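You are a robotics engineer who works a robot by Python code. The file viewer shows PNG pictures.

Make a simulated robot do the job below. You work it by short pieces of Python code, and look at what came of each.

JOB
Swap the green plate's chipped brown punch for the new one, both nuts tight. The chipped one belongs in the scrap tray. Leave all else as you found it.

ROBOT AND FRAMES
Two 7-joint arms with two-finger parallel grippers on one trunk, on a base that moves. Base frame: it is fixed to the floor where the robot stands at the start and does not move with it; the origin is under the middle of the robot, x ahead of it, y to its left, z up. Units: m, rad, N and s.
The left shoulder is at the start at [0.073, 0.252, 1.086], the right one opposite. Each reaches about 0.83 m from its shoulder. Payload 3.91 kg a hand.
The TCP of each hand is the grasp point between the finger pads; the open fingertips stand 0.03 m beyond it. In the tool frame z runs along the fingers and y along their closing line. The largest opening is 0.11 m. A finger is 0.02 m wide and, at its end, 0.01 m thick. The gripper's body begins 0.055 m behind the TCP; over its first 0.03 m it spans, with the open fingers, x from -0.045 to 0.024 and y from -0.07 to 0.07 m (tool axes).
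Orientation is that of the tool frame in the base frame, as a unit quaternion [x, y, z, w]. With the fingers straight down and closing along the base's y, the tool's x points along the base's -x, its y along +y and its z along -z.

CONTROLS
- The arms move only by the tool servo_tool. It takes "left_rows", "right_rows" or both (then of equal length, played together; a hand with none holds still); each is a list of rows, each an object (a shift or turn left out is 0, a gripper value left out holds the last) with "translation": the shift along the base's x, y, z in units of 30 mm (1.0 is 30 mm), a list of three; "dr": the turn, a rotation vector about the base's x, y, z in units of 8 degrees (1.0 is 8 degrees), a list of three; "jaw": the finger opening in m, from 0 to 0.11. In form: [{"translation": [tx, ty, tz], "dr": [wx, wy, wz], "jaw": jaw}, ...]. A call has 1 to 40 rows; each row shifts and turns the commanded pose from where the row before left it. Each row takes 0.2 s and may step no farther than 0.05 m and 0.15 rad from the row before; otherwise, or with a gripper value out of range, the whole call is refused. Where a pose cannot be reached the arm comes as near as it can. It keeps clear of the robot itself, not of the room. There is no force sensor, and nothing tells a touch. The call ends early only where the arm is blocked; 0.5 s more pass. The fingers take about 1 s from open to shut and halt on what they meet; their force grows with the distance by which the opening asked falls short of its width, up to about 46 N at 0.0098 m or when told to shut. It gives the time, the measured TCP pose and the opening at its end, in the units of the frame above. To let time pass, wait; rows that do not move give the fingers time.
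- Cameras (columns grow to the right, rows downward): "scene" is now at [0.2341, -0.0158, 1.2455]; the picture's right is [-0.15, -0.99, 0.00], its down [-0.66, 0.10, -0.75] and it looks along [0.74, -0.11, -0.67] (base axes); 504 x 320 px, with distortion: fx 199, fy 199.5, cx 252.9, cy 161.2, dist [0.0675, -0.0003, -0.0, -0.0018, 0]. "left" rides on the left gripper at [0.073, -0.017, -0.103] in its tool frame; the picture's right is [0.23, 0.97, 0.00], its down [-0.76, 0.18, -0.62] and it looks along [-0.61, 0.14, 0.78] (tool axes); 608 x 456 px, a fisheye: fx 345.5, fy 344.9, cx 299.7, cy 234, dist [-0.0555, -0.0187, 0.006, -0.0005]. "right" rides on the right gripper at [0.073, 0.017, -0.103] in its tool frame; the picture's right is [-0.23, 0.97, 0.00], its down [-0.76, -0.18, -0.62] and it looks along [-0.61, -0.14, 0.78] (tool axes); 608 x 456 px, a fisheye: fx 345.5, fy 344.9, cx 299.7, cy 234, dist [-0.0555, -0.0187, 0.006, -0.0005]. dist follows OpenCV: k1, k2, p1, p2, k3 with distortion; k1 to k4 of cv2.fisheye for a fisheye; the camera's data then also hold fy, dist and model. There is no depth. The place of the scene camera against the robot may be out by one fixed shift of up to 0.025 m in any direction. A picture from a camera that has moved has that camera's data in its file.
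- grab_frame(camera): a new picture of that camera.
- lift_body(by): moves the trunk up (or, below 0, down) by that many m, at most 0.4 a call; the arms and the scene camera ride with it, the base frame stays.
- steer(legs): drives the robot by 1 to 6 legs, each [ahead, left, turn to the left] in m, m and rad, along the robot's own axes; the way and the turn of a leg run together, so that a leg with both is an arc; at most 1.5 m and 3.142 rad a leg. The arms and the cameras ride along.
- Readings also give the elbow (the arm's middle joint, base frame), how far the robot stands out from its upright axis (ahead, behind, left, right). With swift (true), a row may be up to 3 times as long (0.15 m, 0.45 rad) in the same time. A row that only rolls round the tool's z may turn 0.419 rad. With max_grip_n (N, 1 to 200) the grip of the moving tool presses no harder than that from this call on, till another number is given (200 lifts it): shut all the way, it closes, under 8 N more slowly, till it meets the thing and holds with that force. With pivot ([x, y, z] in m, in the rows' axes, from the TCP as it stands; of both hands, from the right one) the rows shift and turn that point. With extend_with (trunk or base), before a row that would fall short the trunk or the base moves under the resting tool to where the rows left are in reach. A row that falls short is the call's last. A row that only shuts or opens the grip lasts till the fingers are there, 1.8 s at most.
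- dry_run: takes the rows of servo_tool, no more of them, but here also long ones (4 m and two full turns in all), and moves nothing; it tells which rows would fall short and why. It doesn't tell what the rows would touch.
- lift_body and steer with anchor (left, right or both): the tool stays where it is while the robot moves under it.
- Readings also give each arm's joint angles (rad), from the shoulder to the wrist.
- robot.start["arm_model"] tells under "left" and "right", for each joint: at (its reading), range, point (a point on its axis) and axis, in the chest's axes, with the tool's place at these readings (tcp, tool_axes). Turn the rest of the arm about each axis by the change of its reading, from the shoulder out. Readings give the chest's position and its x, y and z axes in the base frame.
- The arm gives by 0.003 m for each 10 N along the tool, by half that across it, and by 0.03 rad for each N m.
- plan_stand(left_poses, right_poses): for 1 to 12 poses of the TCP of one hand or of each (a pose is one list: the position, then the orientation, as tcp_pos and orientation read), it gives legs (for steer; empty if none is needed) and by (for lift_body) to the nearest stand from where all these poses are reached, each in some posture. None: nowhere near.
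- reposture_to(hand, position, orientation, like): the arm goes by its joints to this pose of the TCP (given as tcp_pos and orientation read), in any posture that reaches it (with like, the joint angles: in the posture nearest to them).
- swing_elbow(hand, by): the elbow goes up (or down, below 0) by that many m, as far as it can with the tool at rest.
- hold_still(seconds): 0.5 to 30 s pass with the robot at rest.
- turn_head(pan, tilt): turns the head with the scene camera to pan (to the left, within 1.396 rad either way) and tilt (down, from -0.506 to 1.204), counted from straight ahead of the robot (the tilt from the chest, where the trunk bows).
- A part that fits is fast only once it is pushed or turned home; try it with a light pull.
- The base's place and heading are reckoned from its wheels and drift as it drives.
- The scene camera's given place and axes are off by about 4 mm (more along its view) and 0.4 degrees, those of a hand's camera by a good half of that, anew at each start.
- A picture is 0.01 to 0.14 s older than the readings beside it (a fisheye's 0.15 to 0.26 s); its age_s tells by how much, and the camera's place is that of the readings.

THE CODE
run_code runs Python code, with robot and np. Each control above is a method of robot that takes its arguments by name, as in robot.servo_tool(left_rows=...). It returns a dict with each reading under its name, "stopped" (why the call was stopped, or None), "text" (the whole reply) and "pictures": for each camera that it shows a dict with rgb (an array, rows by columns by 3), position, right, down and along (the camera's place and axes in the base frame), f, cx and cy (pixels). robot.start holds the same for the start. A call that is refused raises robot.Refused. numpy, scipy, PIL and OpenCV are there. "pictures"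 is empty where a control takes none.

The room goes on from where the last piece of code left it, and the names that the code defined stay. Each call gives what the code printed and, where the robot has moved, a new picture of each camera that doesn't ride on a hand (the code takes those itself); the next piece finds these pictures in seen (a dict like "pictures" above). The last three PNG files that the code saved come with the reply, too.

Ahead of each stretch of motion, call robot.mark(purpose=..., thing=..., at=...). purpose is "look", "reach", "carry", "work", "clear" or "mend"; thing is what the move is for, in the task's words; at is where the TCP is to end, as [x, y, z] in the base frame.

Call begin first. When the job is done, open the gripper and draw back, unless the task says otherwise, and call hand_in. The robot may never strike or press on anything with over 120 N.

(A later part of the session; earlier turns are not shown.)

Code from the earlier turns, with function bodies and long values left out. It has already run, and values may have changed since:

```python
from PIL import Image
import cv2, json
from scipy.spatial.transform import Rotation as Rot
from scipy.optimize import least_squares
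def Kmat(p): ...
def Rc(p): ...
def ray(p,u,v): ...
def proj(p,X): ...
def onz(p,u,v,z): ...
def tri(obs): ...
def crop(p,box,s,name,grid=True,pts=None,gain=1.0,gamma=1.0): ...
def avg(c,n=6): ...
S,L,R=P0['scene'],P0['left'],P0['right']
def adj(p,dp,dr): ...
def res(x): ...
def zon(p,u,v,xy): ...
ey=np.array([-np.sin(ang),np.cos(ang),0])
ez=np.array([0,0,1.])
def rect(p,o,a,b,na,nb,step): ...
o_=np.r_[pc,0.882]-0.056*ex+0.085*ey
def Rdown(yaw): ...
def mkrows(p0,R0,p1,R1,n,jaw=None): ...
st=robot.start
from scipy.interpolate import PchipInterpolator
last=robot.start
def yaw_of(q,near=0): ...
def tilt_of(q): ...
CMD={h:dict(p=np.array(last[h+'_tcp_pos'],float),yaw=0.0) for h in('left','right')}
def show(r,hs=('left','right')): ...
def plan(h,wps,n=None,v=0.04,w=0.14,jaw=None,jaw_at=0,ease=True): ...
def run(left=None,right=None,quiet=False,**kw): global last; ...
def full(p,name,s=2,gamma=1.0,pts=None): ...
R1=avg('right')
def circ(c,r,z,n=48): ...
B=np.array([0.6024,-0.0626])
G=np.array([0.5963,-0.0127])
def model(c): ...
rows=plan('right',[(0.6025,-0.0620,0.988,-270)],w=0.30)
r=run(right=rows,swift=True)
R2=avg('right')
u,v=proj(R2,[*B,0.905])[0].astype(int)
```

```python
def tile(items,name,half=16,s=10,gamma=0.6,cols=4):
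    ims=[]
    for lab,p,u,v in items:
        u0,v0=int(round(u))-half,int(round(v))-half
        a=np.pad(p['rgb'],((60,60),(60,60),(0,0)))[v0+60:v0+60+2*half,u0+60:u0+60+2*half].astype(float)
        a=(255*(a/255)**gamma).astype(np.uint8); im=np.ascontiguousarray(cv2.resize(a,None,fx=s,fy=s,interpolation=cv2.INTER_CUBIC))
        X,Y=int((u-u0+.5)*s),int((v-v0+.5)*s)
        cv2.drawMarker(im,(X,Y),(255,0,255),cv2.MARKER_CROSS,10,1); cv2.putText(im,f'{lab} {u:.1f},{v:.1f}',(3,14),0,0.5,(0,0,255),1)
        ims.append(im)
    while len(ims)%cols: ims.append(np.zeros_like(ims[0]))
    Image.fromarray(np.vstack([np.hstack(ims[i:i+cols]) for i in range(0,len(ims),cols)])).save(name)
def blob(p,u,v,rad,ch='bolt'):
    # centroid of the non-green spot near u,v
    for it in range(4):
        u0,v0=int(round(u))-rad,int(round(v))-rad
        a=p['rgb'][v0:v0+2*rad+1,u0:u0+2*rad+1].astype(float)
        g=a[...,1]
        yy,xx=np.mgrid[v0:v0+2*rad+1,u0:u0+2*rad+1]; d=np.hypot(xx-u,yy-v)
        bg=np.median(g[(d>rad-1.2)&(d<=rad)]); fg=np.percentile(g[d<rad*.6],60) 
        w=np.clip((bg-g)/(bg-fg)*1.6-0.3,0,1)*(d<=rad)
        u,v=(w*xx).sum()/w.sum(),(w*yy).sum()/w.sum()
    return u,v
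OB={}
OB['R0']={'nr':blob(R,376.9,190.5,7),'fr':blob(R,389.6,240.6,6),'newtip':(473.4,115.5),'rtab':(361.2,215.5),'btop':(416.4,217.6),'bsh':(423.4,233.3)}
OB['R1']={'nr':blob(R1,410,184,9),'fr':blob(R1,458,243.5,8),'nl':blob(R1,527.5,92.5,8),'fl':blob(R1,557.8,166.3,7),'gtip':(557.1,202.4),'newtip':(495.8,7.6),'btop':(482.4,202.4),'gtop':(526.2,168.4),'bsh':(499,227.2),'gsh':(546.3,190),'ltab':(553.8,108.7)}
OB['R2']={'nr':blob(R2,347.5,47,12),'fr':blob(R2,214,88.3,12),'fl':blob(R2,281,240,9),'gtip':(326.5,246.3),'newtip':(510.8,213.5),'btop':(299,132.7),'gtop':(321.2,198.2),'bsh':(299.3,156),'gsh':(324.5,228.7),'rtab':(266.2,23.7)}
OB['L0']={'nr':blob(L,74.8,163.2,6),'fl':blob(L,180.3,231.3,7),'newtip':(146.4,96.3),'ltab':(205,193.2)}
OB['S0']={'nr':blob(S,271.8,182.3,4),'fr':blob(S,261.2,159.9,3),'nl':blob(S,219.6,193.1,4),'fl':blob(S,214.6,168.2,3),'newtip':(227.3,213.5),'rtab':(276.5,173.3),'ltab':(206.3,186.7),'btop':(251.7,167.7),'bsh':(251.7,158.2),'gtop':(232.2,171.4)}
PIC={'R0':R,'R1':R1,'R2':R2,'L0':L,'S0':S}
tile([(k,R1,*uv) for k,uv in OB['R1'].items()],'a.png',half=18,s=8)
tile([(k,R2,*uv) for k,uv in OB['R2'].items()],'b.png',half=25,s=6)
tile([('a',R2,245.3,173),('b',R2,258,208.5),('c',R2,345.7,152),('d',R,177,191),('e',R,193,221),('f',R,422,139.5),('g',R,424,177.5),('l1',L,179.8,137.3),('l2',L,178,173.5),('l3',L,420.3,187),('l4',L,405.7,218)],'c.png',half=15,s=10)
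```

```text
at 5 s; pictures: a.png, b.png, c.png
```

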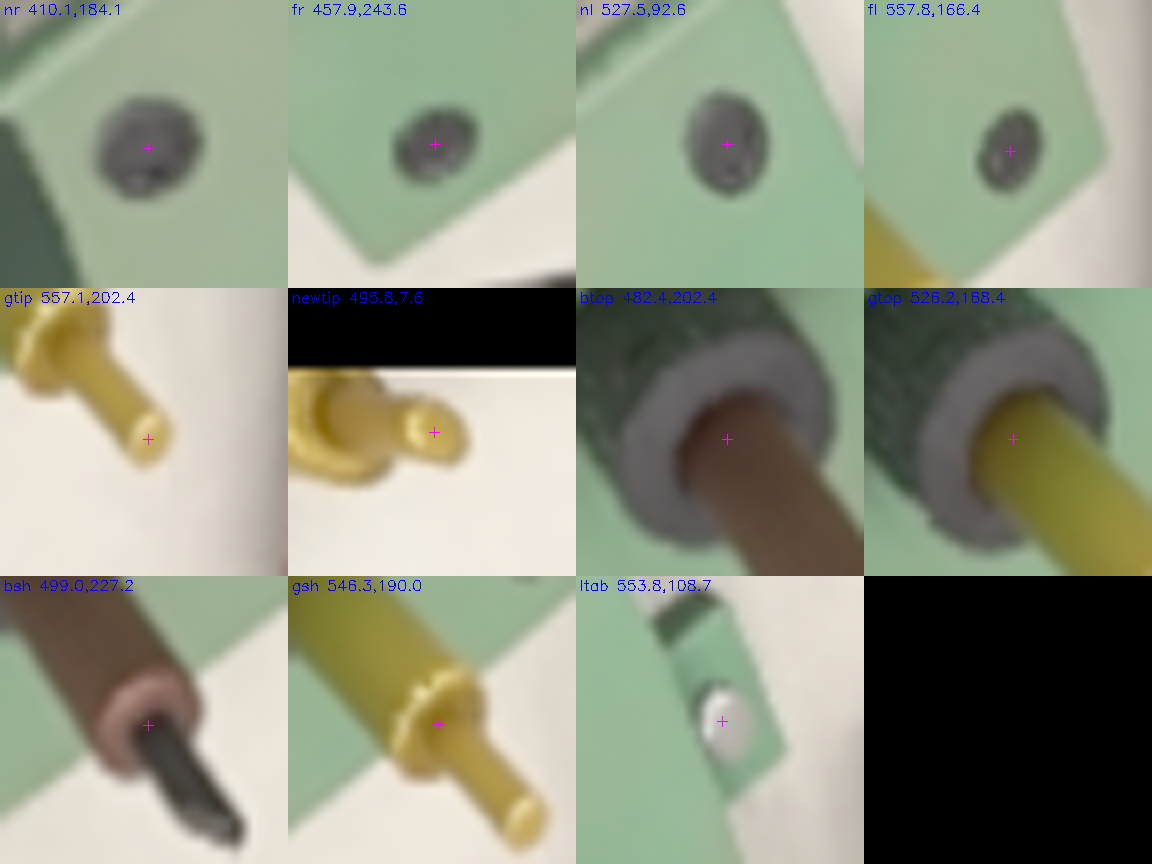

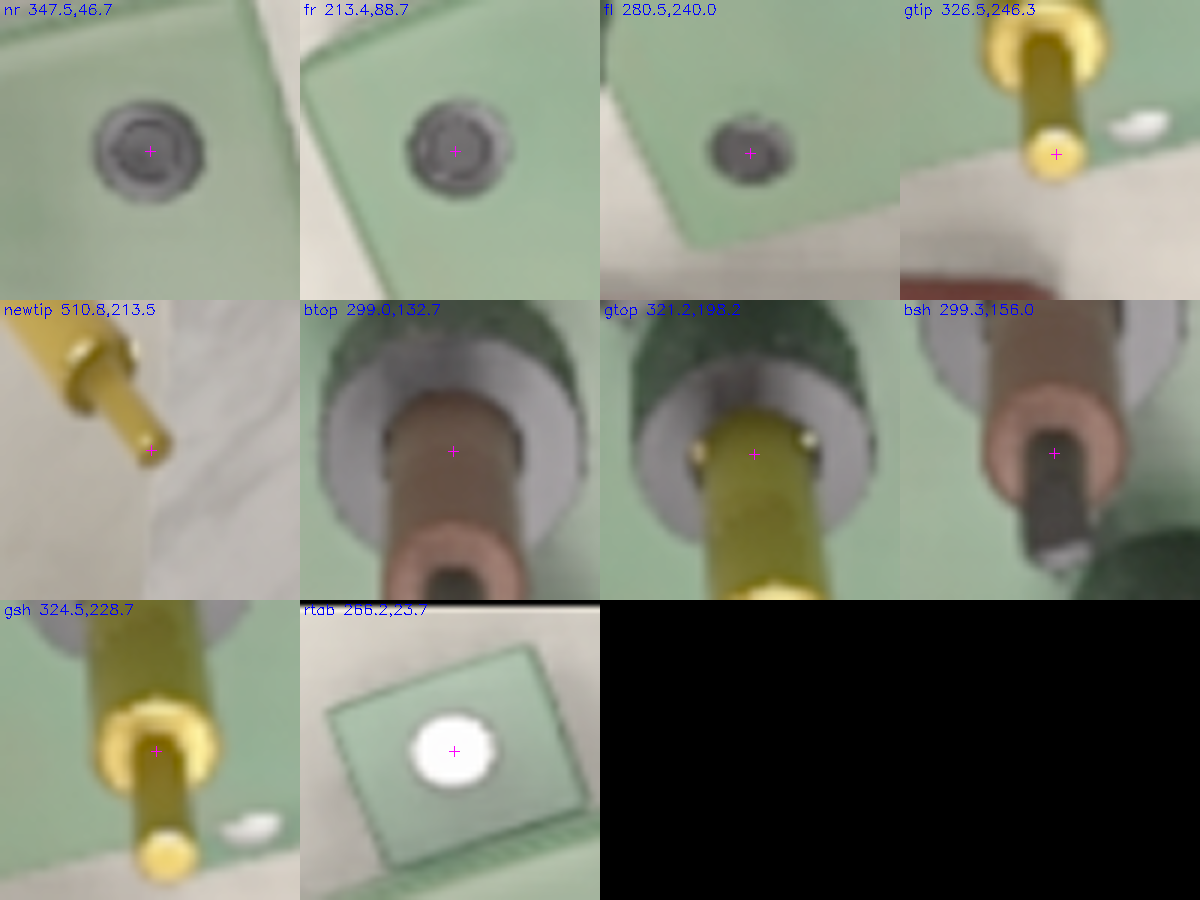

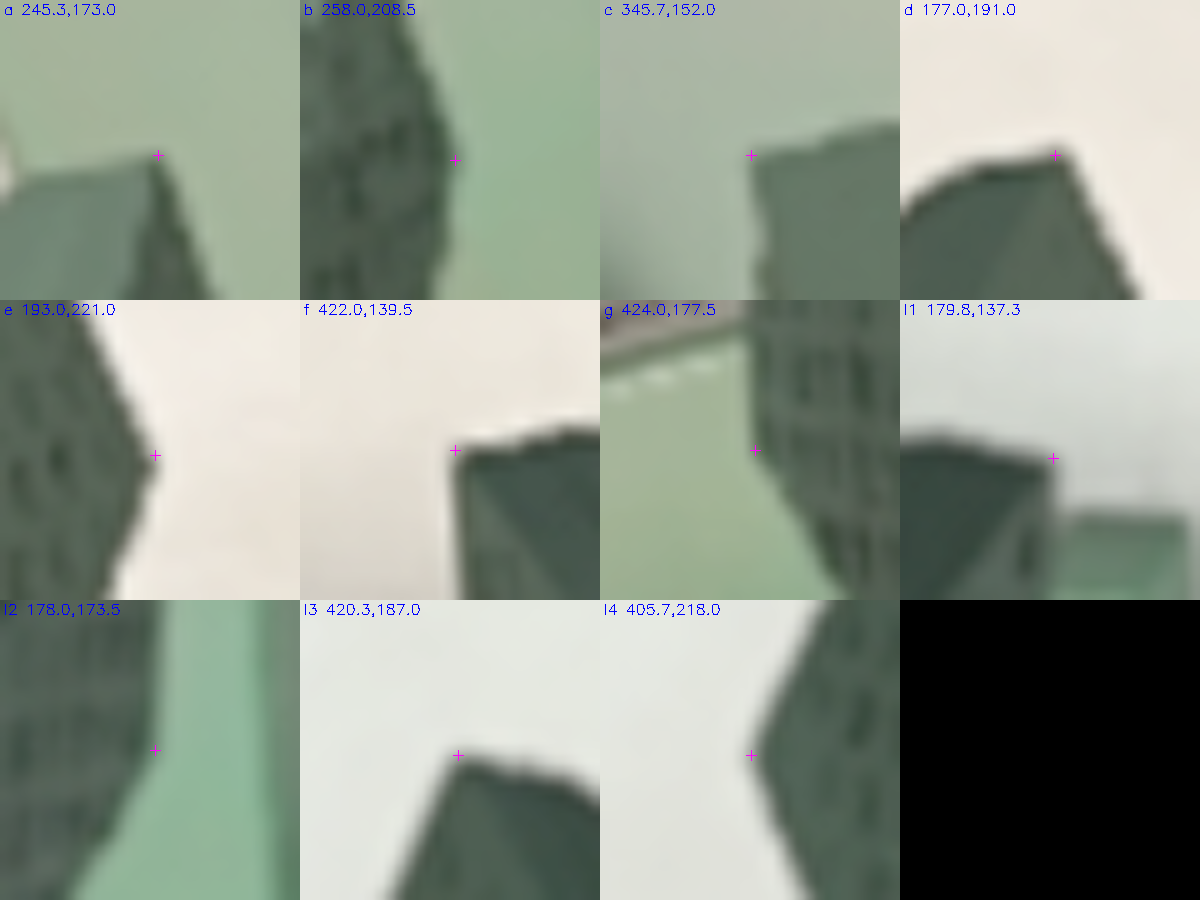

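```python
def mount(p,pos,q):
    Rt=Rot.from_quat(q).as_matrix(); return Rt.T@(p['position']-np.array(pos)), Rc(p)@Rt
ms=[mount(R,st['right_tcp_pos'],st['right_orientation']),mount(R1,[0.465,-0.1406,1.0032],[0.215,0.977,-0.001,-0.002]),mount(R2,last['right_tcp_pos'],last['right_orientation'])]
for m in ms: print(m[0].round(4),m[1].round(4).ravel())
ml=mount(L,st['left_tcp_pos'],st['left_orientation']); print(ml[0].round(4),ml[1].round(4).ravel())
def toolcam(p,pos,M):
    q=dict(p); q['position']=pos; q['right'],q['down'],q['along']=M; return q
TC={'R':toolcam(R,np.mean([m[0] for m in ms],0),np.mean([m[1] for m in ms],0)),'L':toolcam(L,*ml)}
def cadj(p,e):
    M=Rc(p); return adj(p,M.T@e[:3],M.T@e[3:6])
FT={'R':[((1,-1),.0417,(245.3,173)),((-1,-1),.0417,(258,208.3)),((1,1),.0417,(345.7,152)),((1,-1),.11,(178,190.5)),((-1,-1),.11,(193.2,222)),((1,1),.11,(421.8,139.6)),((-1,1),.11,(423.7,177.3))],
    'L':[((1,-1),.11,(180.1,137.3)),((-1,-1),.11,(178.2,173.5)),((1,1),.11,(419.5,186.7)),((-1,1),.11,(405.4,218))]}
for h in'RL':
    for (sx,sy),w,uv in FT[h]: print(h,(proj(TC[h],[sx*.01,sy*w/2,.03])[0]-uv).round(1))
def BA(verbose=True,sp=0.0003,sr=0.0012):
    global CAL,PT,PE
    nm=sorted({k for o in OB.values() for k in o}); pk=list(OB)
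    X0=np.array([PT[k] if 'PT' in globals() and k in PT else tri([(PIC[c],*OB[c][k]) for c in OB if k in OB[c]])[0] for k in nm])
    def unpack(x): return {'R':x[:6],'L':x[6:12],'S':x[12:18]},x[18:21],dict(zip(pk,x[21:21+6*len(pk)].reshape(-1,6))),dict(zip(nm,x[21+6*len(pk):].reshape(-1,3)))
    def res(x,pr=False):
        cal,f,pe,X=unpack(x); r=[]
        for c in OB:
            q=cadj(PIC[c],cal[c[0]]+pe[c]); ks=list(OB[c])
            e=proj(q,[X[k] for k in ks])-np.array([OB[c][k] for k in ks]); r+=list(e.ravel()/0.4)
            if pr: print(c,{k:tuple(np.round(v,1).tolist()) for k,v in zip(ks,e)},(pe[c]*1000).round(1))
            r+=list(pe[c][:3]/sp)+list(pe[c][3:]/sr)
        for h in'RL':
            q=cadj(TC[h],cal[h])
            e=proj(q,[[sx*(.01+f[0]),sy*(w/2+f[1]),.03+f[2]] for (sx,sy),w,uv in FT[h]])-np.array([t[2] for t in FT[h]]); r+=list(e.ravel()/0.5)
            if pr: print(h,'fingers',e.round(1).tolist())
            r+=list(cal[h][:3]/0.0025)+list(cal[h][3:]/0.0045)
        r+=list(cal['S'][:3]/0.015)+list(cal['S'][3:]/0.007)+list(f/0.0006)
        z=np.array([X[k][2] for k in('nr','fr','nl','fl')]); r+=list((z-z.mean())/0.0002)
        for a,b in(('btop','bsh'),('gtop','gsh'),('gtop','gtip')): r+=list((X[a][:2]-X[b][:2])/0.0003)
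        return np.array(r)
    o=least_squares(res,np.r_[np.zeros(21+6*len(pk)),X0.ravel()],x_scale=0.001,loss='soft_l1')
    CAL,f,PE,PT=unpack(o.x)
    if verbose:
        res(o.x,True); print('cost',o.cost,'finger',f.round(4))
        for k in CAL: print(k,(CAL[k]*1000).round(1))
    C=np.linalg.inv(o.jac.T@o.jac); sd=np.sqrt(np.diag(C))[21+6*len(pk):].reshape(-1,3)
    for k,s in zip(nm,sd): print(k,PT[k].round(4),(s*1000).round(1))
BA()
```

```text
[ 0.073   0.0154 -0.1032] [-2.258e-01  9.742e-01  1.000e-04 -7.609e-01 -1.763e-01 -6.245e-01
 -6.083e-01 -1.411e-01  7.811e-01]
[ 0.0721  0.0167 -0.103 ] [-2.287e-01  9.735e-01  7.000e-04 -7.607e-01 -1.783e-01 -6.242e-01
 -6.075e-01 -1.433e-01  7.813e-01]
[ 0.0733  0.0169 -0.1048] [-2.271e-01  9.739e-01  4.000e-04 -7.605e-01 -1.771e-01 -6.247e-01
 -6.083e-01 -1.422e-01  7.809e-01]
[ 0.0721 -0.0174 -0.1037] [ 2.282e-01  9.736e-01 -9.000e-04 -7.628e-01  1.782e-01 -6.216e-01
 -6.050e-01  1.426e-01  7.833e-01]
R [ 4.4 -5.3]
R [ 4.5 -4. ]
R [-1.9 -3.9]
R [ 3.7 -5.7]
R [ 4.2 -3.8]
R [-1.8 -3.9]
R [-1.3 -2.5]
L [ 1.5 -1.7]
L [0.7 1.3]
L [ 0.2 -1.5]
L [-1.4  0.7]
R0 {'nr': (0.1, -0.1), 'fr': (-0.2, -0.1), 'newtip': (0.0, 0.6), 'rtab': (0.2, -0.2), 'btop': (-0.0, 0.1), 'bsh': (-0.1, 0.1)} [ 0.1  0.1  0.  -0.5  0.3  0.8]
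R1 {'nr': (0.0, -0.3), 'fr': (-0.1, 0.1), 'nl': (-0.1, 0.0), 'fl': (-0.0, 0.5), 'gtip': (-0.1, -0.0), 'newtip': (0.1, 0.1), 'btop': (-0.1, -0.0), 'gtop': (-0.2, -0.0), 'bsh': (-0.0, -0.1), 'gsh': (0.0, 0.1), 'ltab': (0.0, -0.0)} [-0.1 -0.   0.2  0.2 -3.4  0.4]
R2 {'nr': (-0.4, -0.1), 'fr': (0.0, 0.2), 'fl': (0.4, 0.2), 'gtip': (-0.1, 0.1), 'newtip': (0.9, -1.4), 'btop': (0.0, 0.1), 'gtop': (0.1, 0.2), 'bsh': (-0.0, -0.0), 'gsh': (-0.0, -0.1), 'rtab': (-0.0, -0.2)} [  0.1   0.   -0.2  -0.1  21.3 -34.4]
L0 {'nr': (-0.0, -0.3), 'fl': (-0.0, 0.2), 'newtip': (0.5, 0.0), 'ltab': (-0.0, 0.1)} [ 0.2  0.   0.1 -0.4  0.6  0.5]
S0 {'nr': (0.1, -0.1), 'fr': (0.1, -0.1), 'nl': (-0.1, -0.1), 'fl': (0.1, 0.1), 'newtip': (-0.2, 0.0), 'rtab': (-0.3, -0.3), 'ltab': (0.0, 0.2), 'btop': (0.0, 0.1), 'bsh': (0.0, -0.1), 'gtop': (0.3, 0.1)} [-0.  -0.  -0.   0.   0.1 -0.1]
R fingers [[0.3, 0.1], [0.1, -0.3], [-0.3, 0.3], [-0.2, -0.3], [-0.1, -0.1], [0.0, 0.2], [0.2, -0.1]]
L fingers [[0.1, -0.2], [-0.4, 0.6], [0.4, -0.2], [-0.4, -0.1]]
cost 65.07863718363465 finger [-0.0005  0.0011 -0.    ]
R [ 0.1 -2.   0.8 -1.   3.8  1.8]
L [-0.4 -0.6 -2.  -4.9  2.3  1.9]
S [-9.7 -1.9 -0.7  0.6  3.  -3.8]
bsh [ 0.6009 -0.0612  0.9291] [0.9 0.4 1.1]
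btop [ 0.6009 -0.0612  0.8963] [0.9 0.4 1.2]
fl [0.6345 0.034  0.8763] [1.3 0.7 1.4]
fr [ 0.6496 -0.0966  0.8764] [1.2 0.5 1.4]
gsh [ 0.5955 -0.0116  0.9287] [0.9 0.6 1.1]
gtip [ 0.5954 -0.0117  0.9449] [0.9 0.5 1.1]
gtop [ 0.5955 -0.0116  0.8957] [1.  0.5 1.3]
ltab [0.5865 0.0575 0.8597] [1.2 0.7 1.6]
newtip [0.46   0.0073 0.9188] [0.6 0.6 1.3]
nl [0.5468 0.0236 0.8764] [0.9 0.8 1.4]
nr [ 0.5622 -0.1068  0.8764] [0.9 0.4 1.4]
rtab [ 0.6087 -0.1305  0.8597] [1.1 0.6 1.9]
at 5 s; pictures: none, as the robot has not moved
```

```python
for i in range(3):
    r=robot.grab_frame(camera='right'); p=r['pictures']['right']
    print(r.get('time'),p['age_s'],p['position'],p['right'],p['along'],blob(p,347.5,47,12),blob(p,214,88.3,12),blob(p,281,240,9))
print(R2['age_s'],R2['position'],R2['right'],R2['along'])
print(r['text'])
R2b=avg('right'); full(R2b,'a.png')
```

```text
None 0.19 [ 0.587  -0.136   1.0916] [-0.9725  0.2327  0.0051] [ 0.1412  0.6075 -0.7817] (np.float64(347.5045491460787), np.float64(46.700839208578046)) (np.float64(213.41617745961904), np.float64(88.68670990687018)) (np.float64(280.534354841229), np.float64(240.02401220394756))
None 0.19 [ 0.587  -0.136   1.0916] [-0.9725  0.2327  0.0051] [ 0.1412  0.6075 -0.7817] (np.float64(347.5081326669695), np.float64(46.70613357564743)) (np.float64(213.43496907931078), np.float64(88.68769562344991)) (np.float64(280.53620633941426), np.float64(240.02173849181864))
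None 0.19 [ 0.587  -0.136   1.0916] [-0.9725  0.2327  0.0051] [ 0.1412  0.6075 -0.7817] (np.float64(347.50897686468795), np.float64(46.70337711922185)) (np.float64(213.42483398849578), np.float64(88.67805983076822)) (np.float64(280.5267749542574), np.float64(240.01376082508895))
0.19 [ 0.587  -0.136   1.0916] [-0.9725  0.2327  0.0051] [ 0.1412  0.6075 -0.7817]
taken
at 5 s; pictures: a.png
```

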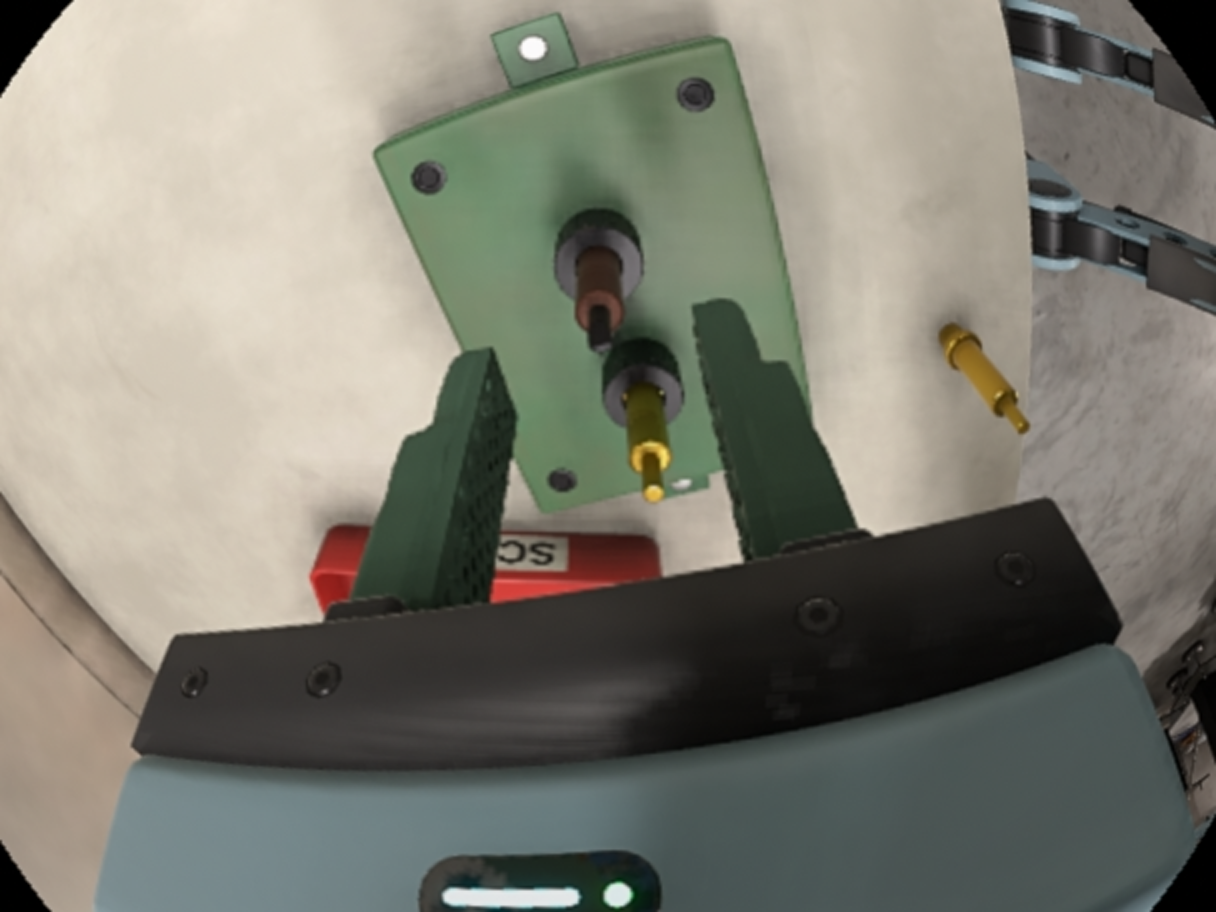

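```python
r=robot.hold_still(seconds=0.5); last=r; show(r)
R2=avg('right',3); print(R2['age_s'],R2['position'],R2['right'],R2['along'])
print(mount(R2,r['right_tcp_pos'],r['right_orientation'])[0].round(4))
def track(pa,pb,uv,half=10,srch=22,s=4,pred=None):
    def up(p): return cv2.resize(np.pad(p['rgb'],((64,64),(64,64),(0,0)),mode='edge'),None,fx=s,fy=s,interpolation=cv2.INTER_CUBIC)
    A,Bm=up(pa),up(pb); u,v=[int(round((c+64.5)*s)) for c in uv]; h=half*s; k=(half+srch)*s
    u2,v2=[int(round((c+64.5)*s)) for c in (pred if pred is not None else uv)]
    m=cv2.matchTemplate(Bm[v2-k:v2+k,u2-k:u2+k],A[v-h:v+h,u-h:u+h],cv2.TM_CCOEFF_NORMED); _,mx,_,(x,y)=cv2.minMaxLoc(m)
    return (uv[0]+(x-srch*s+u2-u)/s,uv[1]+(y-srch*s+v2-v)/s),round(mx,3)
for k,uv in OB['R2'].items():
    n,c=track(R2b,R2,uv,half=18 if 'top' in k else 11); print(k,np.round(uv,1),np.round(n,1),c); OB['R2'][k]=n
PIC['R2']=R2
BA()
tile([(k,R2,*uv) for k,uv in OB['R2'].items()],'b.png',half=25,s=6)
```

```text
t 5.7 stopped None
left [0.4434, 0.132, 1.0743] err mm [0. 0. 0.] yaw 0.0 cmd 0.0 tilt [0.11 0.  ] open 0.1101 q [2.203, 0.538, -1.126, 1.873, -1.326, 2.011, -1.731]
right [0.6035, -0.0627, 0.9866] err mm [ 1.  -0.7 -1.4] yaw -270.0 cmd -270.0 tilt [-0.24  0.08] open 0.0417 q [2.51, 0.161, -1.997, 1.143, -1.056, 1.438, 2.433]
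0.198 [ 0.5869 -0.136   1.0915] [-0.9735  0.2287  0.0041] [ 0.1396  0.6082 -0.7815]
[ 0.0732  0.017  -0.1049]
nr [347.5  46.7] [346.3  43.2] 0.976
fr [213.4  88.7] [213.9  91.2] 0.985
fl [280.5 240. ] [288.3 240.5] 0.988
gtip [326.5 246.3] [334. 245.] 0.981
newtip [510.8 213.5] [518.3 205.2] 0.987
btop [299.  132.7] [301.8 131.7] 0.98
gtop [321.2 198.2] [327.  196.7] 0.983
bsh [299.3 156. ] [302.6 155. ] 0.983
gsh [324.5 228.7] [331.2 227.2] 0.947
rtab [266.2  23.7] [263.4  24. ] 0.996
R0 {'nr': (-0.1, 0.0), 'fr': (0.0, -0.0), 'newtip': (0.1, 0.4), 'rtab': (0.2, -0.2), 'btop': (0.0, -0.0), 'bsh': (-0.0, 0.1)} [ 0.1  0.1  0.  -0.4  0.7  0.5]
R1 {'nr': (-0.2, 0.1), 'fr': (0.1, 0.2), 'nl': (-0.1, 0.0), 'fl': (0.2, 0.0), 'gtip': (-0.1, -0.0), 'newtip': (0.1, -0.1), 'btop': (-0.1, 0.0), 'gtop': (-0.3, -0.1), 'bsh': (-0.1, -0.0), 'gsh': (-0.0, 0.1), 'ltab': (-0.0, -0.1)} [-0.4  0.   0.1 -0.2 -2.  -0.2]
R2 {'nr': (-0.0, 0.3), 'fr': (0.1, -0.0), 'fl': (0.0, -0.2), 'gtip': (-0.2, 0.1), 'newtip': (0.1, -0.3), 'btop': (-0.0, 0.1), 'gtop': (0.2, 0.3), 'bsh': (0.0, 0.0), 'gsh': (-0.0, -0.0), 'rtab': (-0.0, -0.2)} [ 0.   0.   0.1 -0.1  0.3 -0.2]
L0 {'nr': (0.0, -0.2), 'fl': (0.1, 0.1), 'newtip': (0.0, -0.0), 'ltab': (-0.1, 0.2)} [ 0.1  0.   0.  -0.3  0.3  0.2]
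S0 {'nr': (0.1, -0.1), 'fr': (0.1, -0.1), 'nl': (-0.2, -0.1), 'fl': (0.1, 0.2), 'newtip': (-0.2, -0.0), 'rtab': (-0.3, -0.3), 'ltab': (0.0, 0.2), 'btop': (0.0, 0.1), 'bsh': (0.0, -0.1), 'gtop': (0.3, 0.1)} [-0.  -0.  -0.   0.   0.1 -0.1]
R fingers [[0.3, 0.2], [0.2, -0.3], [-0.5, 0.3], [-0.3, -0.2], [-0.2, -0.0], [0.2, 0.0], [0.4, -0.3]]
L fingers [[0.2, -0.3], [-0.3, 0.4], [0.4, -0.1], [-0.4, -0.1]]
cost 13.139394372239682 finger [-0.0005  0.001  -0.0001]
R [ 0.4 -2.3  1.2 -2.1  2.   2.7]
L [-0.2 -0.4 -1.8 -3.7  1.6  0.8]
S [-8.9 -2.3 -0.2  0.2  2.1 -5. ]
bsh [ 0.6013 -0.0615  0.9288] [0.4 0.4 1. ]
btop [ 0.6013 -0.0616  0.8961] [0.4 0.4 1.1]
fl [0.6343 0.0339 0.8762] [0.6 0.6 1.1]
fr [ 0.6502 -0.0968  0.8762] [0.6 0.5 1.1]
gsh [ 0.5954 -0.012   0.9288] [0.4 0.5 1. ]
gtip [ 0.5952 -0.0121  0.9451] [0.4 0.5 0.9]
gtop [ 0.5954 -0.0121  0.8958] [0.4 0.5 1.1]
ltab [0.5867 0.057  0.8595] [0.9 0.6 1.4]
newtip [0.4599 0.0067 0.9193] [0.4 0.4 1. ]
nl [0.547  0.0231 0.8762] [0.6 0.7 1.1]
nr [ 0.5627 -0.1074  0.8762] [0.4 0.4 1.1]
rtab [ 0.6099 -0.1309  0.8586] [0.6 0.5 1.7]
at 6 s; pictures: scene, b.png
```

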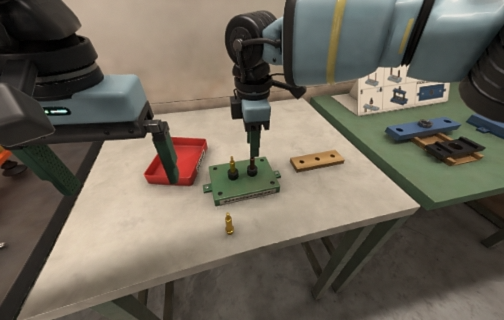

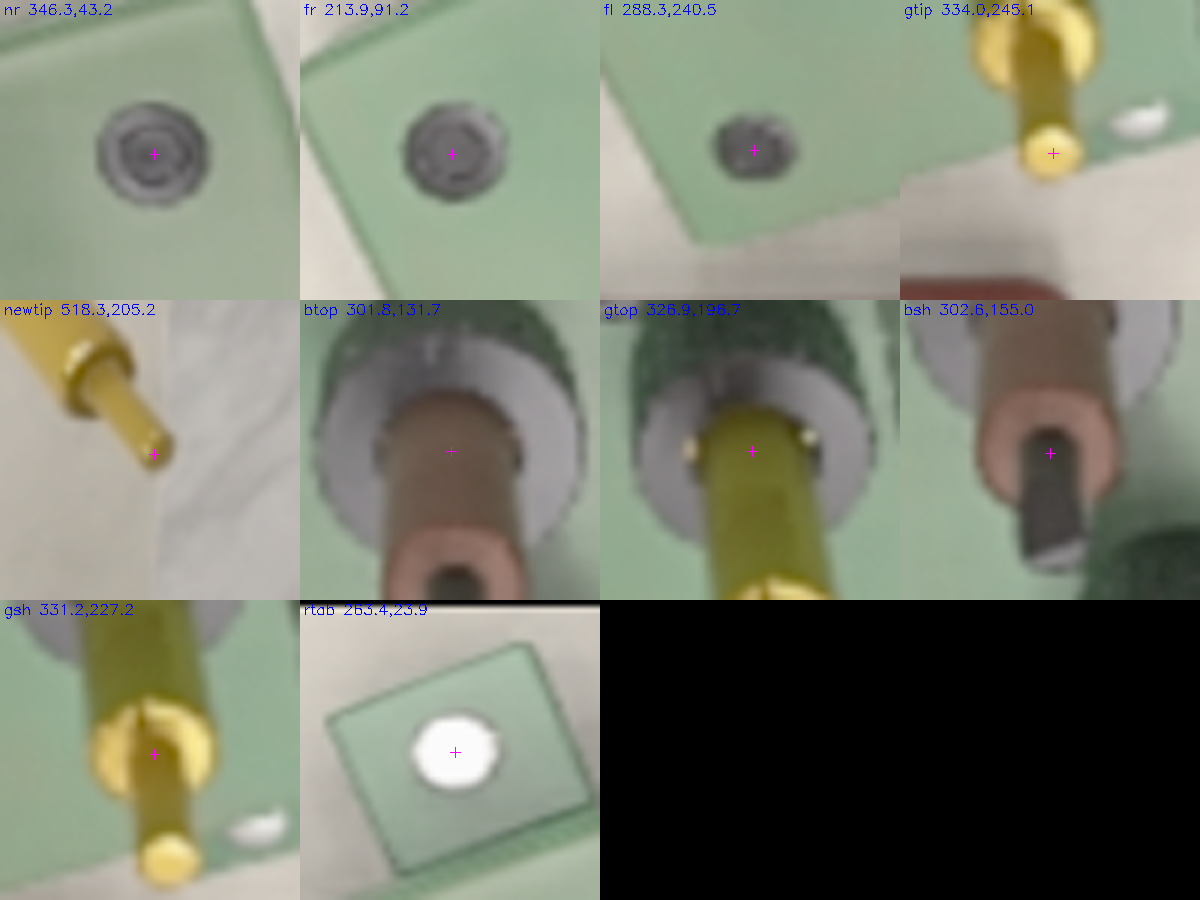

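```python
TC['R']['position']=np.array([0.0728,0.0168,-0.1033]); TC['L']['position']=np.array([0.0728,-0.0168,-0.1033])
BA(False)
def camtcp(p,h):
    T=TC[h[0].upper()]; Rt=Rc(p).T@Rc(T); return p['position']-Rt@T['position'], Rot.from_matrix(Rt)
def look(h,n=3):
    p=avg(h,n); X,Rt=camtcp(p,h); q=Rt.as_quat()
    print(h,'camTCP',X.round(4),'err',((X-CMD[h]['p'])*1000).round(1),'yaw',round(np.degrees(yaw_of(q,CMD[h]['yaw'])),2),'tilt',tilt_of(q))
    p['tcp']=X; p['Rt']=Rt; return p
def cal(p,h): return cadj(p,CAL[h[0].upper()])
for nm,p,h in(('R0',R,'right'),('R1',R1,'right'),('R2',R2,'right'),('L0',L,'left')): print(nm,camtcp(p,h)[0].round(4))
CMD['right']['p']=camtcp(R2,'right')[0]; CMD['left']['p']=camtcp(L,'left')[0]
B=PT['btop'][:2].copy(); G=PT['gtop'][:2].copy(); ZN=0.9095
robot.mark(purpose='reach',thing="the brown punch's nut",at=[*B,ZN])
rows=plan('right',[(*B,0.965,-270),(*B,ZN,-270)],v=0.025)
r=run(right=rows+[{}])
R3=look('right')
u,v=proj(R3,[*B,0.90])[0].astype(int)
def model(c,dz=0): return np.vstack([circ(c,.0133,.896+dz),circ(c,.0133,.878+dz),circ(c,.006,.9288,20)])
crop(R3,(u-110,v-80,u+110,v+110),5,'a.png',gamma=0.6,pts=proj(cal(R3,'right'),np.vstack([model(B),model(G)])))
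```

```text
bsh [ 0.6016 -0.0617  0.9292] [0.4 0.4 1. ]
btop [ 0.6016 -0.0617  0.8965] [0.5 0.4 1.1]
fl [0.6345 0.0337 0.8767] [0.6 0.6 1.1]
fr [ 0.6504 -0.097   0.8767] [0.6 0.5 1.2]
gsh [ 0.5957 -0.0122  0.9292] [0.5 0.5 1. ]
gtip [ 0.5955 -0.0122  0.9455] [0.5 0.5 0.9]
gtop [ 0.5957 -0.0123  0.8963] [0.5 0.5 1.1]
ltab [0.5868 0.0568 0.8602] [0.9 0.6 1.5]
newtip [0.4601 0.0065 0.9198] [0.4 0.4 1. ]
nl [0.5472 0.023  0.8767] [0.6 0.7 1.1]
nr [ 0.563  -0.1076  0.8767] [0.4 0.4 1.1]
rtab [ 0.6101 -0.1311  0.859 ] [0.6 0.5 1.7]
R0 [ 0.3968 -0.1705  1.1396]
R1 [ 0.4655 -0.141   1.0029]
R2 [ 0.6033 -0.0632  0.9882]
L0 [0.4441 0.1314 1.0747]
t 6.8 stopped None
right [0.6, -0.0626, 0.9128] err mm [-1.6 -0.9  3.3] yaw -270.0 cmd -270.0 tilt [-0.24  0.08] open 0.0417 q [2.405, 0.169, -2.044, 1.21, -1.129, 1.306, 2.48]
right camTCP [ 0.5992 -0.062   0.9114] err [-2.3 -0.3  1.9] yaw -270.11 tilt [-0.27 -0.05]
at 7 s; pictures: scene, a.png
```

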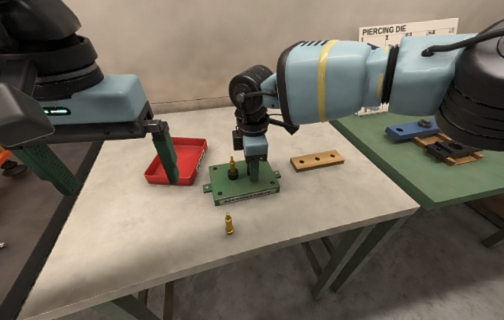

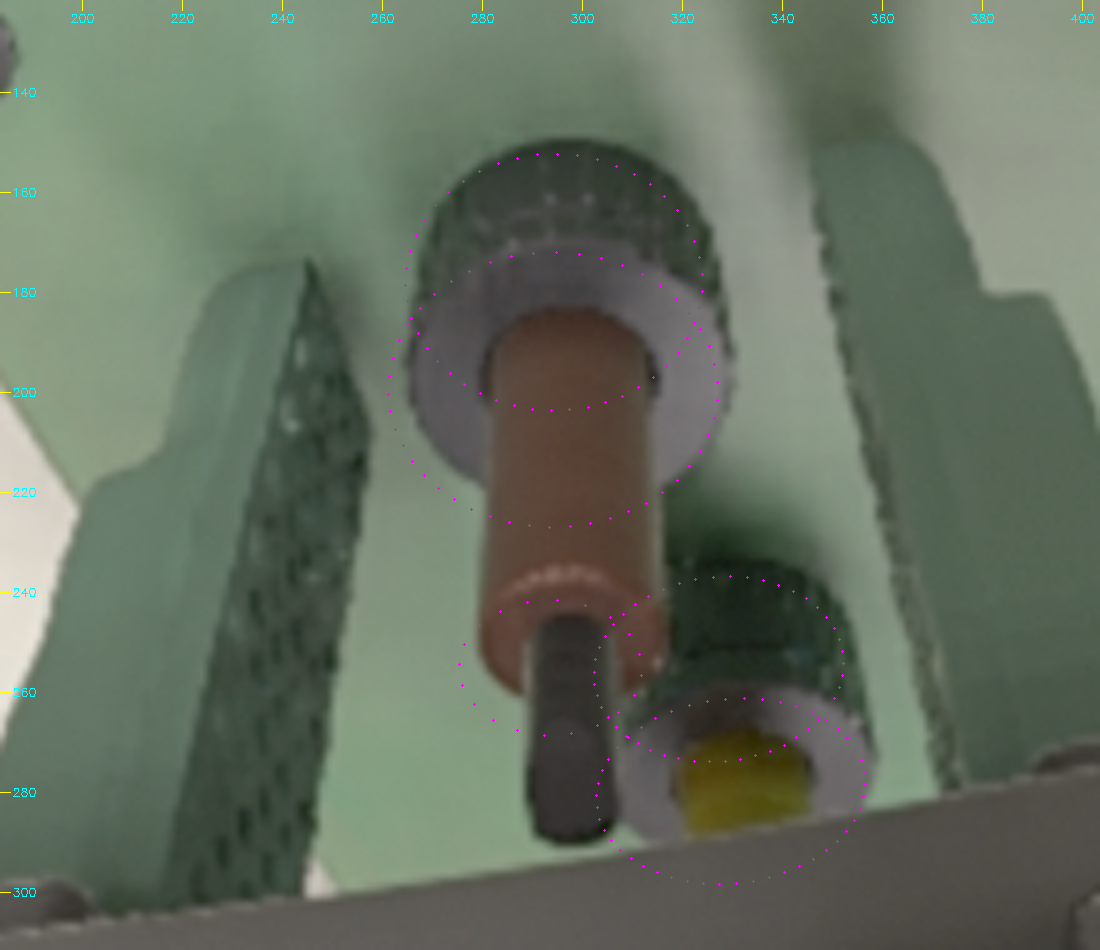

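```python
r=robot.hold_still(seconds=0.5); last=r; show(r,['right'])
R3=look('right')
crop(R3,(u-110,v-80,u+110,v+110),5,'a.png',gamma=0.6,pts=proj(cal(R3,'right'),np.vstack([model(B),model(G)])))
```

```text
t 7.3 stopped None
right [0.6, -0.0627, 0.9131] err mm [-1.6 -1.   3.6] yaw -270.0 cmd -270.0 tilt [-0.24  0.08] open 0.0417 q [2.407, 0.169, -2.044, 1.21, -1.129, 1.306, 2.48]
right camTCP [ 0.5993 -0.062   0.9116] err [-2.3 -0.2  2.1] yaw -270.11 tilt [-0.27 -0.03]
at 7 s; pictures: scene, a.png
```

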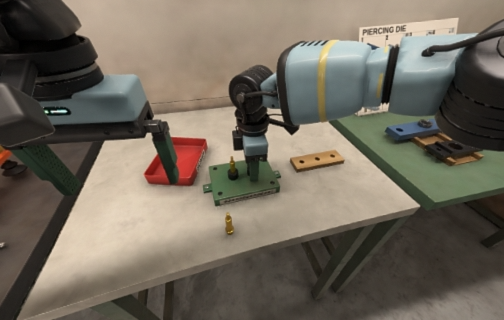

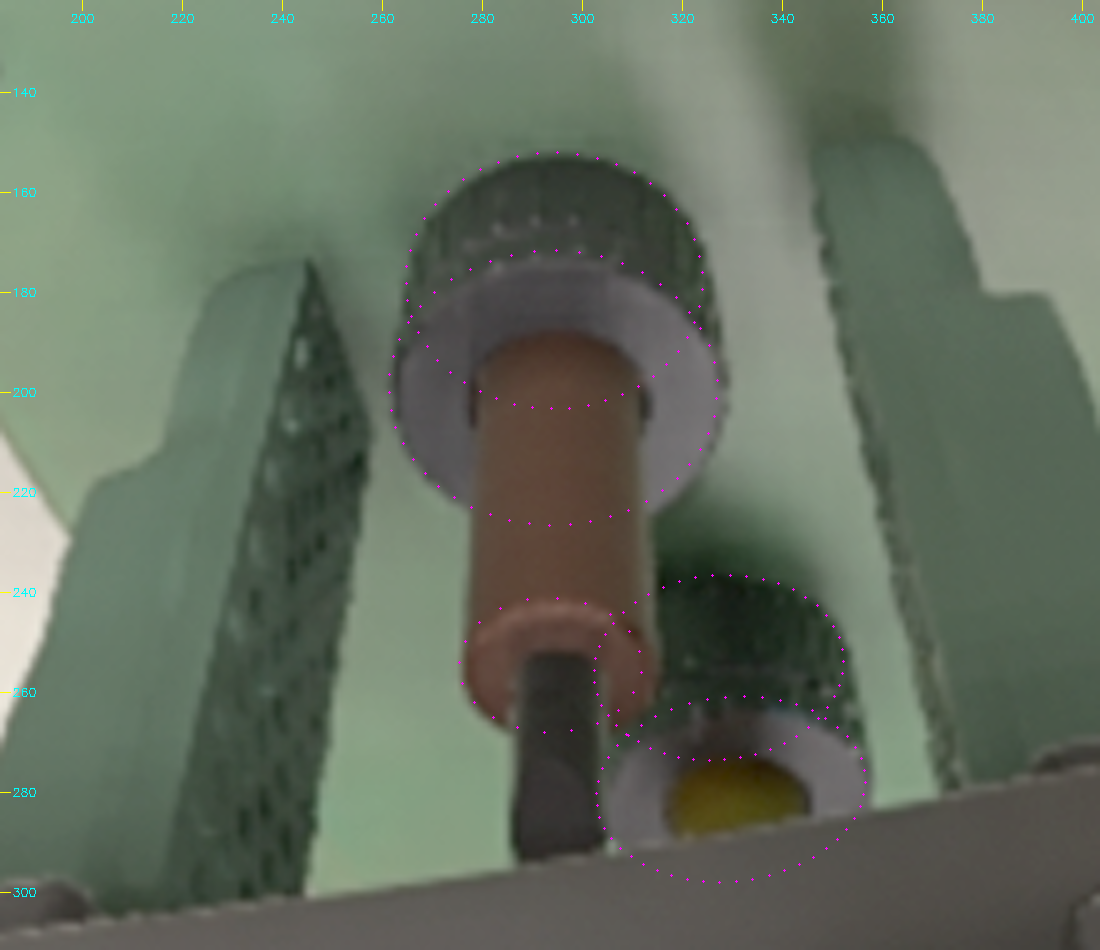

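```python
CMD['right']['p']=CMD['right']['p']-np.array([0.001,0.0003,0.0003])
def tr(d): return (np.array(d,float)/0.03).tolist()
def to(h,p): return {'translation':tr(np.array(p)-CMD[h]['p'])}
r=run(right=[dict(to('right',[*B,ZN]),jaw=0.030),{'jaw':0.0},{}])
R4=look('right')
robot.mark(purpose='work',thing="the brown punch's nut",at=[*B,ZN])
r=run(right=plan('right',[(*B,ZN,-225)],w=0.2)+[{}])
R5=look('right')
def nutview(p,name,c=None,dz=0,h='right'):
    c=B if c is None else c
    crop(p,(190,110,410,310),5,name,gamma=0.6,pts=proj(cal(p,h),model(c,dz)))
nutview(R4,'a.png'); nutview(R5,'b.png')
```

```text
t 8.1 stopped None
right [0.6025, -0.0623, 0.9121] err mm [ 0.9 -0.6  2.6] yaw -270.0 cmd -270.0 tilt [-0.24  0.08] open 0.0257 q [2.405, 0.168, -2.044, 1.203, -1.129, 1.306, 2.477]
right camTCP [ 0.6002 -0.0628  0.9116] err [-1.3 -1.1  2.1] yaw -270.2 tilt [-0.13 -0.04]
t 9.7 stopped None
right [0.6017, -0.0619, 0.9125] err mm [ 0.1 -0.2  3. ] yaw -224.92 cmd -225.0 tilt [-0.15 -0.06] open 0.0257 q [2.356, 0.185, -1.955, 1.192, -1.211, 1.361, 1.705]
right camTCP [ 0.6023 -0.0616  0.9107] err [0.7 0.2 1.2] yaw -224.92 tilt [-0.14 -0.15]
at 10 s; pictures: scene, a.png, b.png
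```

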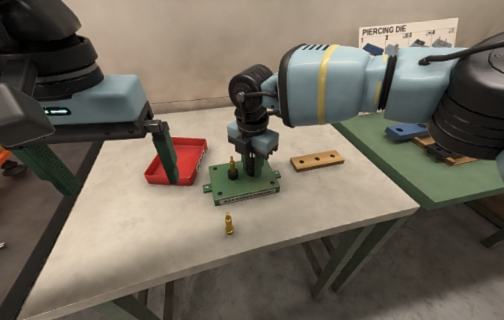

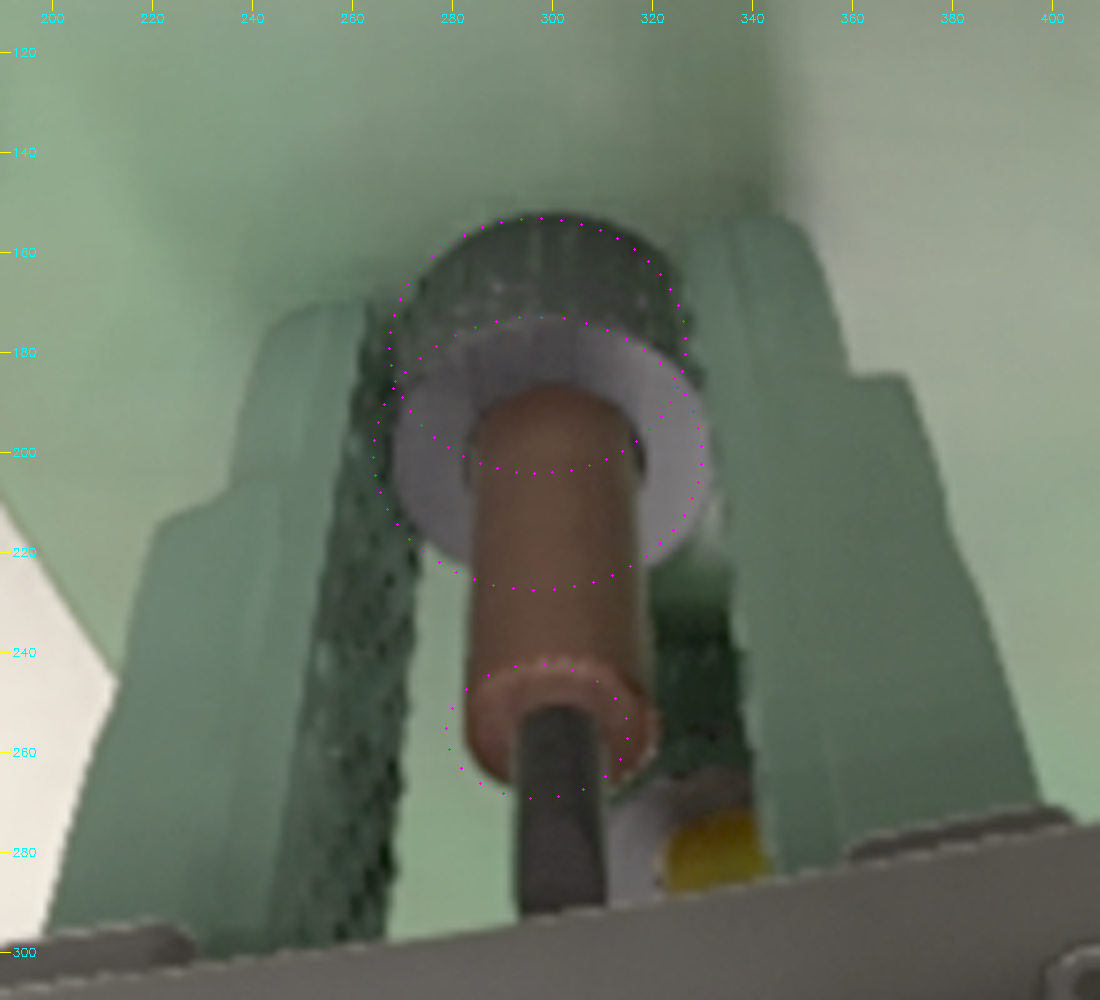

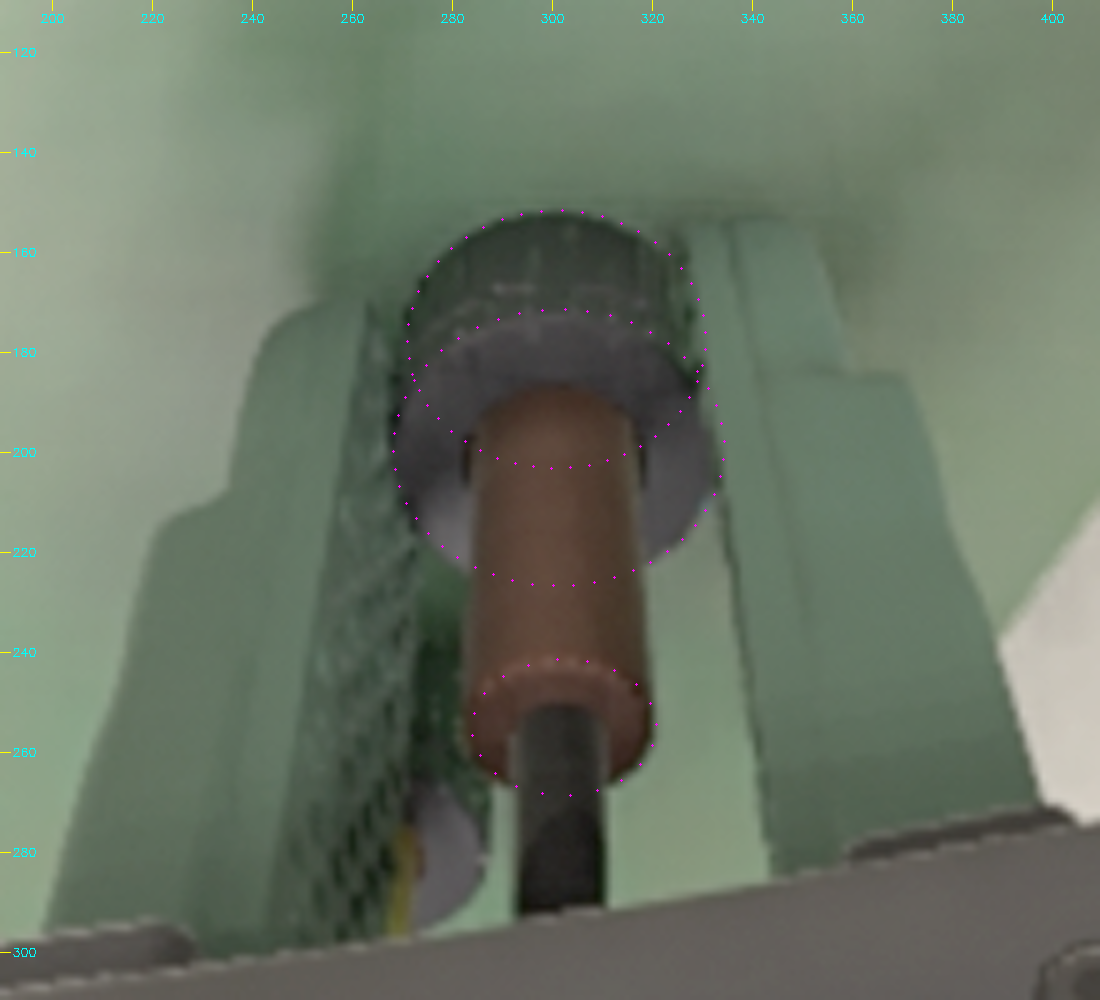

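```python
robot.mark(purpose='work',thing="the brown punch's nut",at=[*B,ZN+0.003])
r=run(right=plan('right',[(*B,ZN+0.003,30)],w=0.30)+[{},{}],swift=True)
print([l for l in r['text'].split('\n') if 'allow' in l or 'elbow' in l])
R6=look('right'); nutview(R6,'a.png')
crop(R6,(190,110,410,310),5,'b.png',gamma=0.6)
Sx=avg('scene'); crop(Sx,(200,130,300,210),10,'c.png',gamma=0.7)
```

```text
t 13.3 stopped None
right [0.6016, -0.063, 0.9121] err mm [ 0.  -1.3 -0.4] yaw 30.02 cmd 30.0 tilt [-0.14  0.08] open 0.0257 q [2.197, 0.225, -1.684, 1.197, -1.45, 1.52, -2.702]
['left_elbow: [0.3692, 0.3992, 1.1288]', 'right_elbow: [0.4033, -0.2941, 1.1157]', "right joints allow a turn about the tool's z of: [5.76, -0.175]"]
right camTCP [ 0.6007 -0.0623  0.9113] err [-0.9 -0.6 -1.2] yaw 30.12 tilt [-0.23 -0.01]
at 13 s; pictures: scene, a.png, b.png, c.png
```

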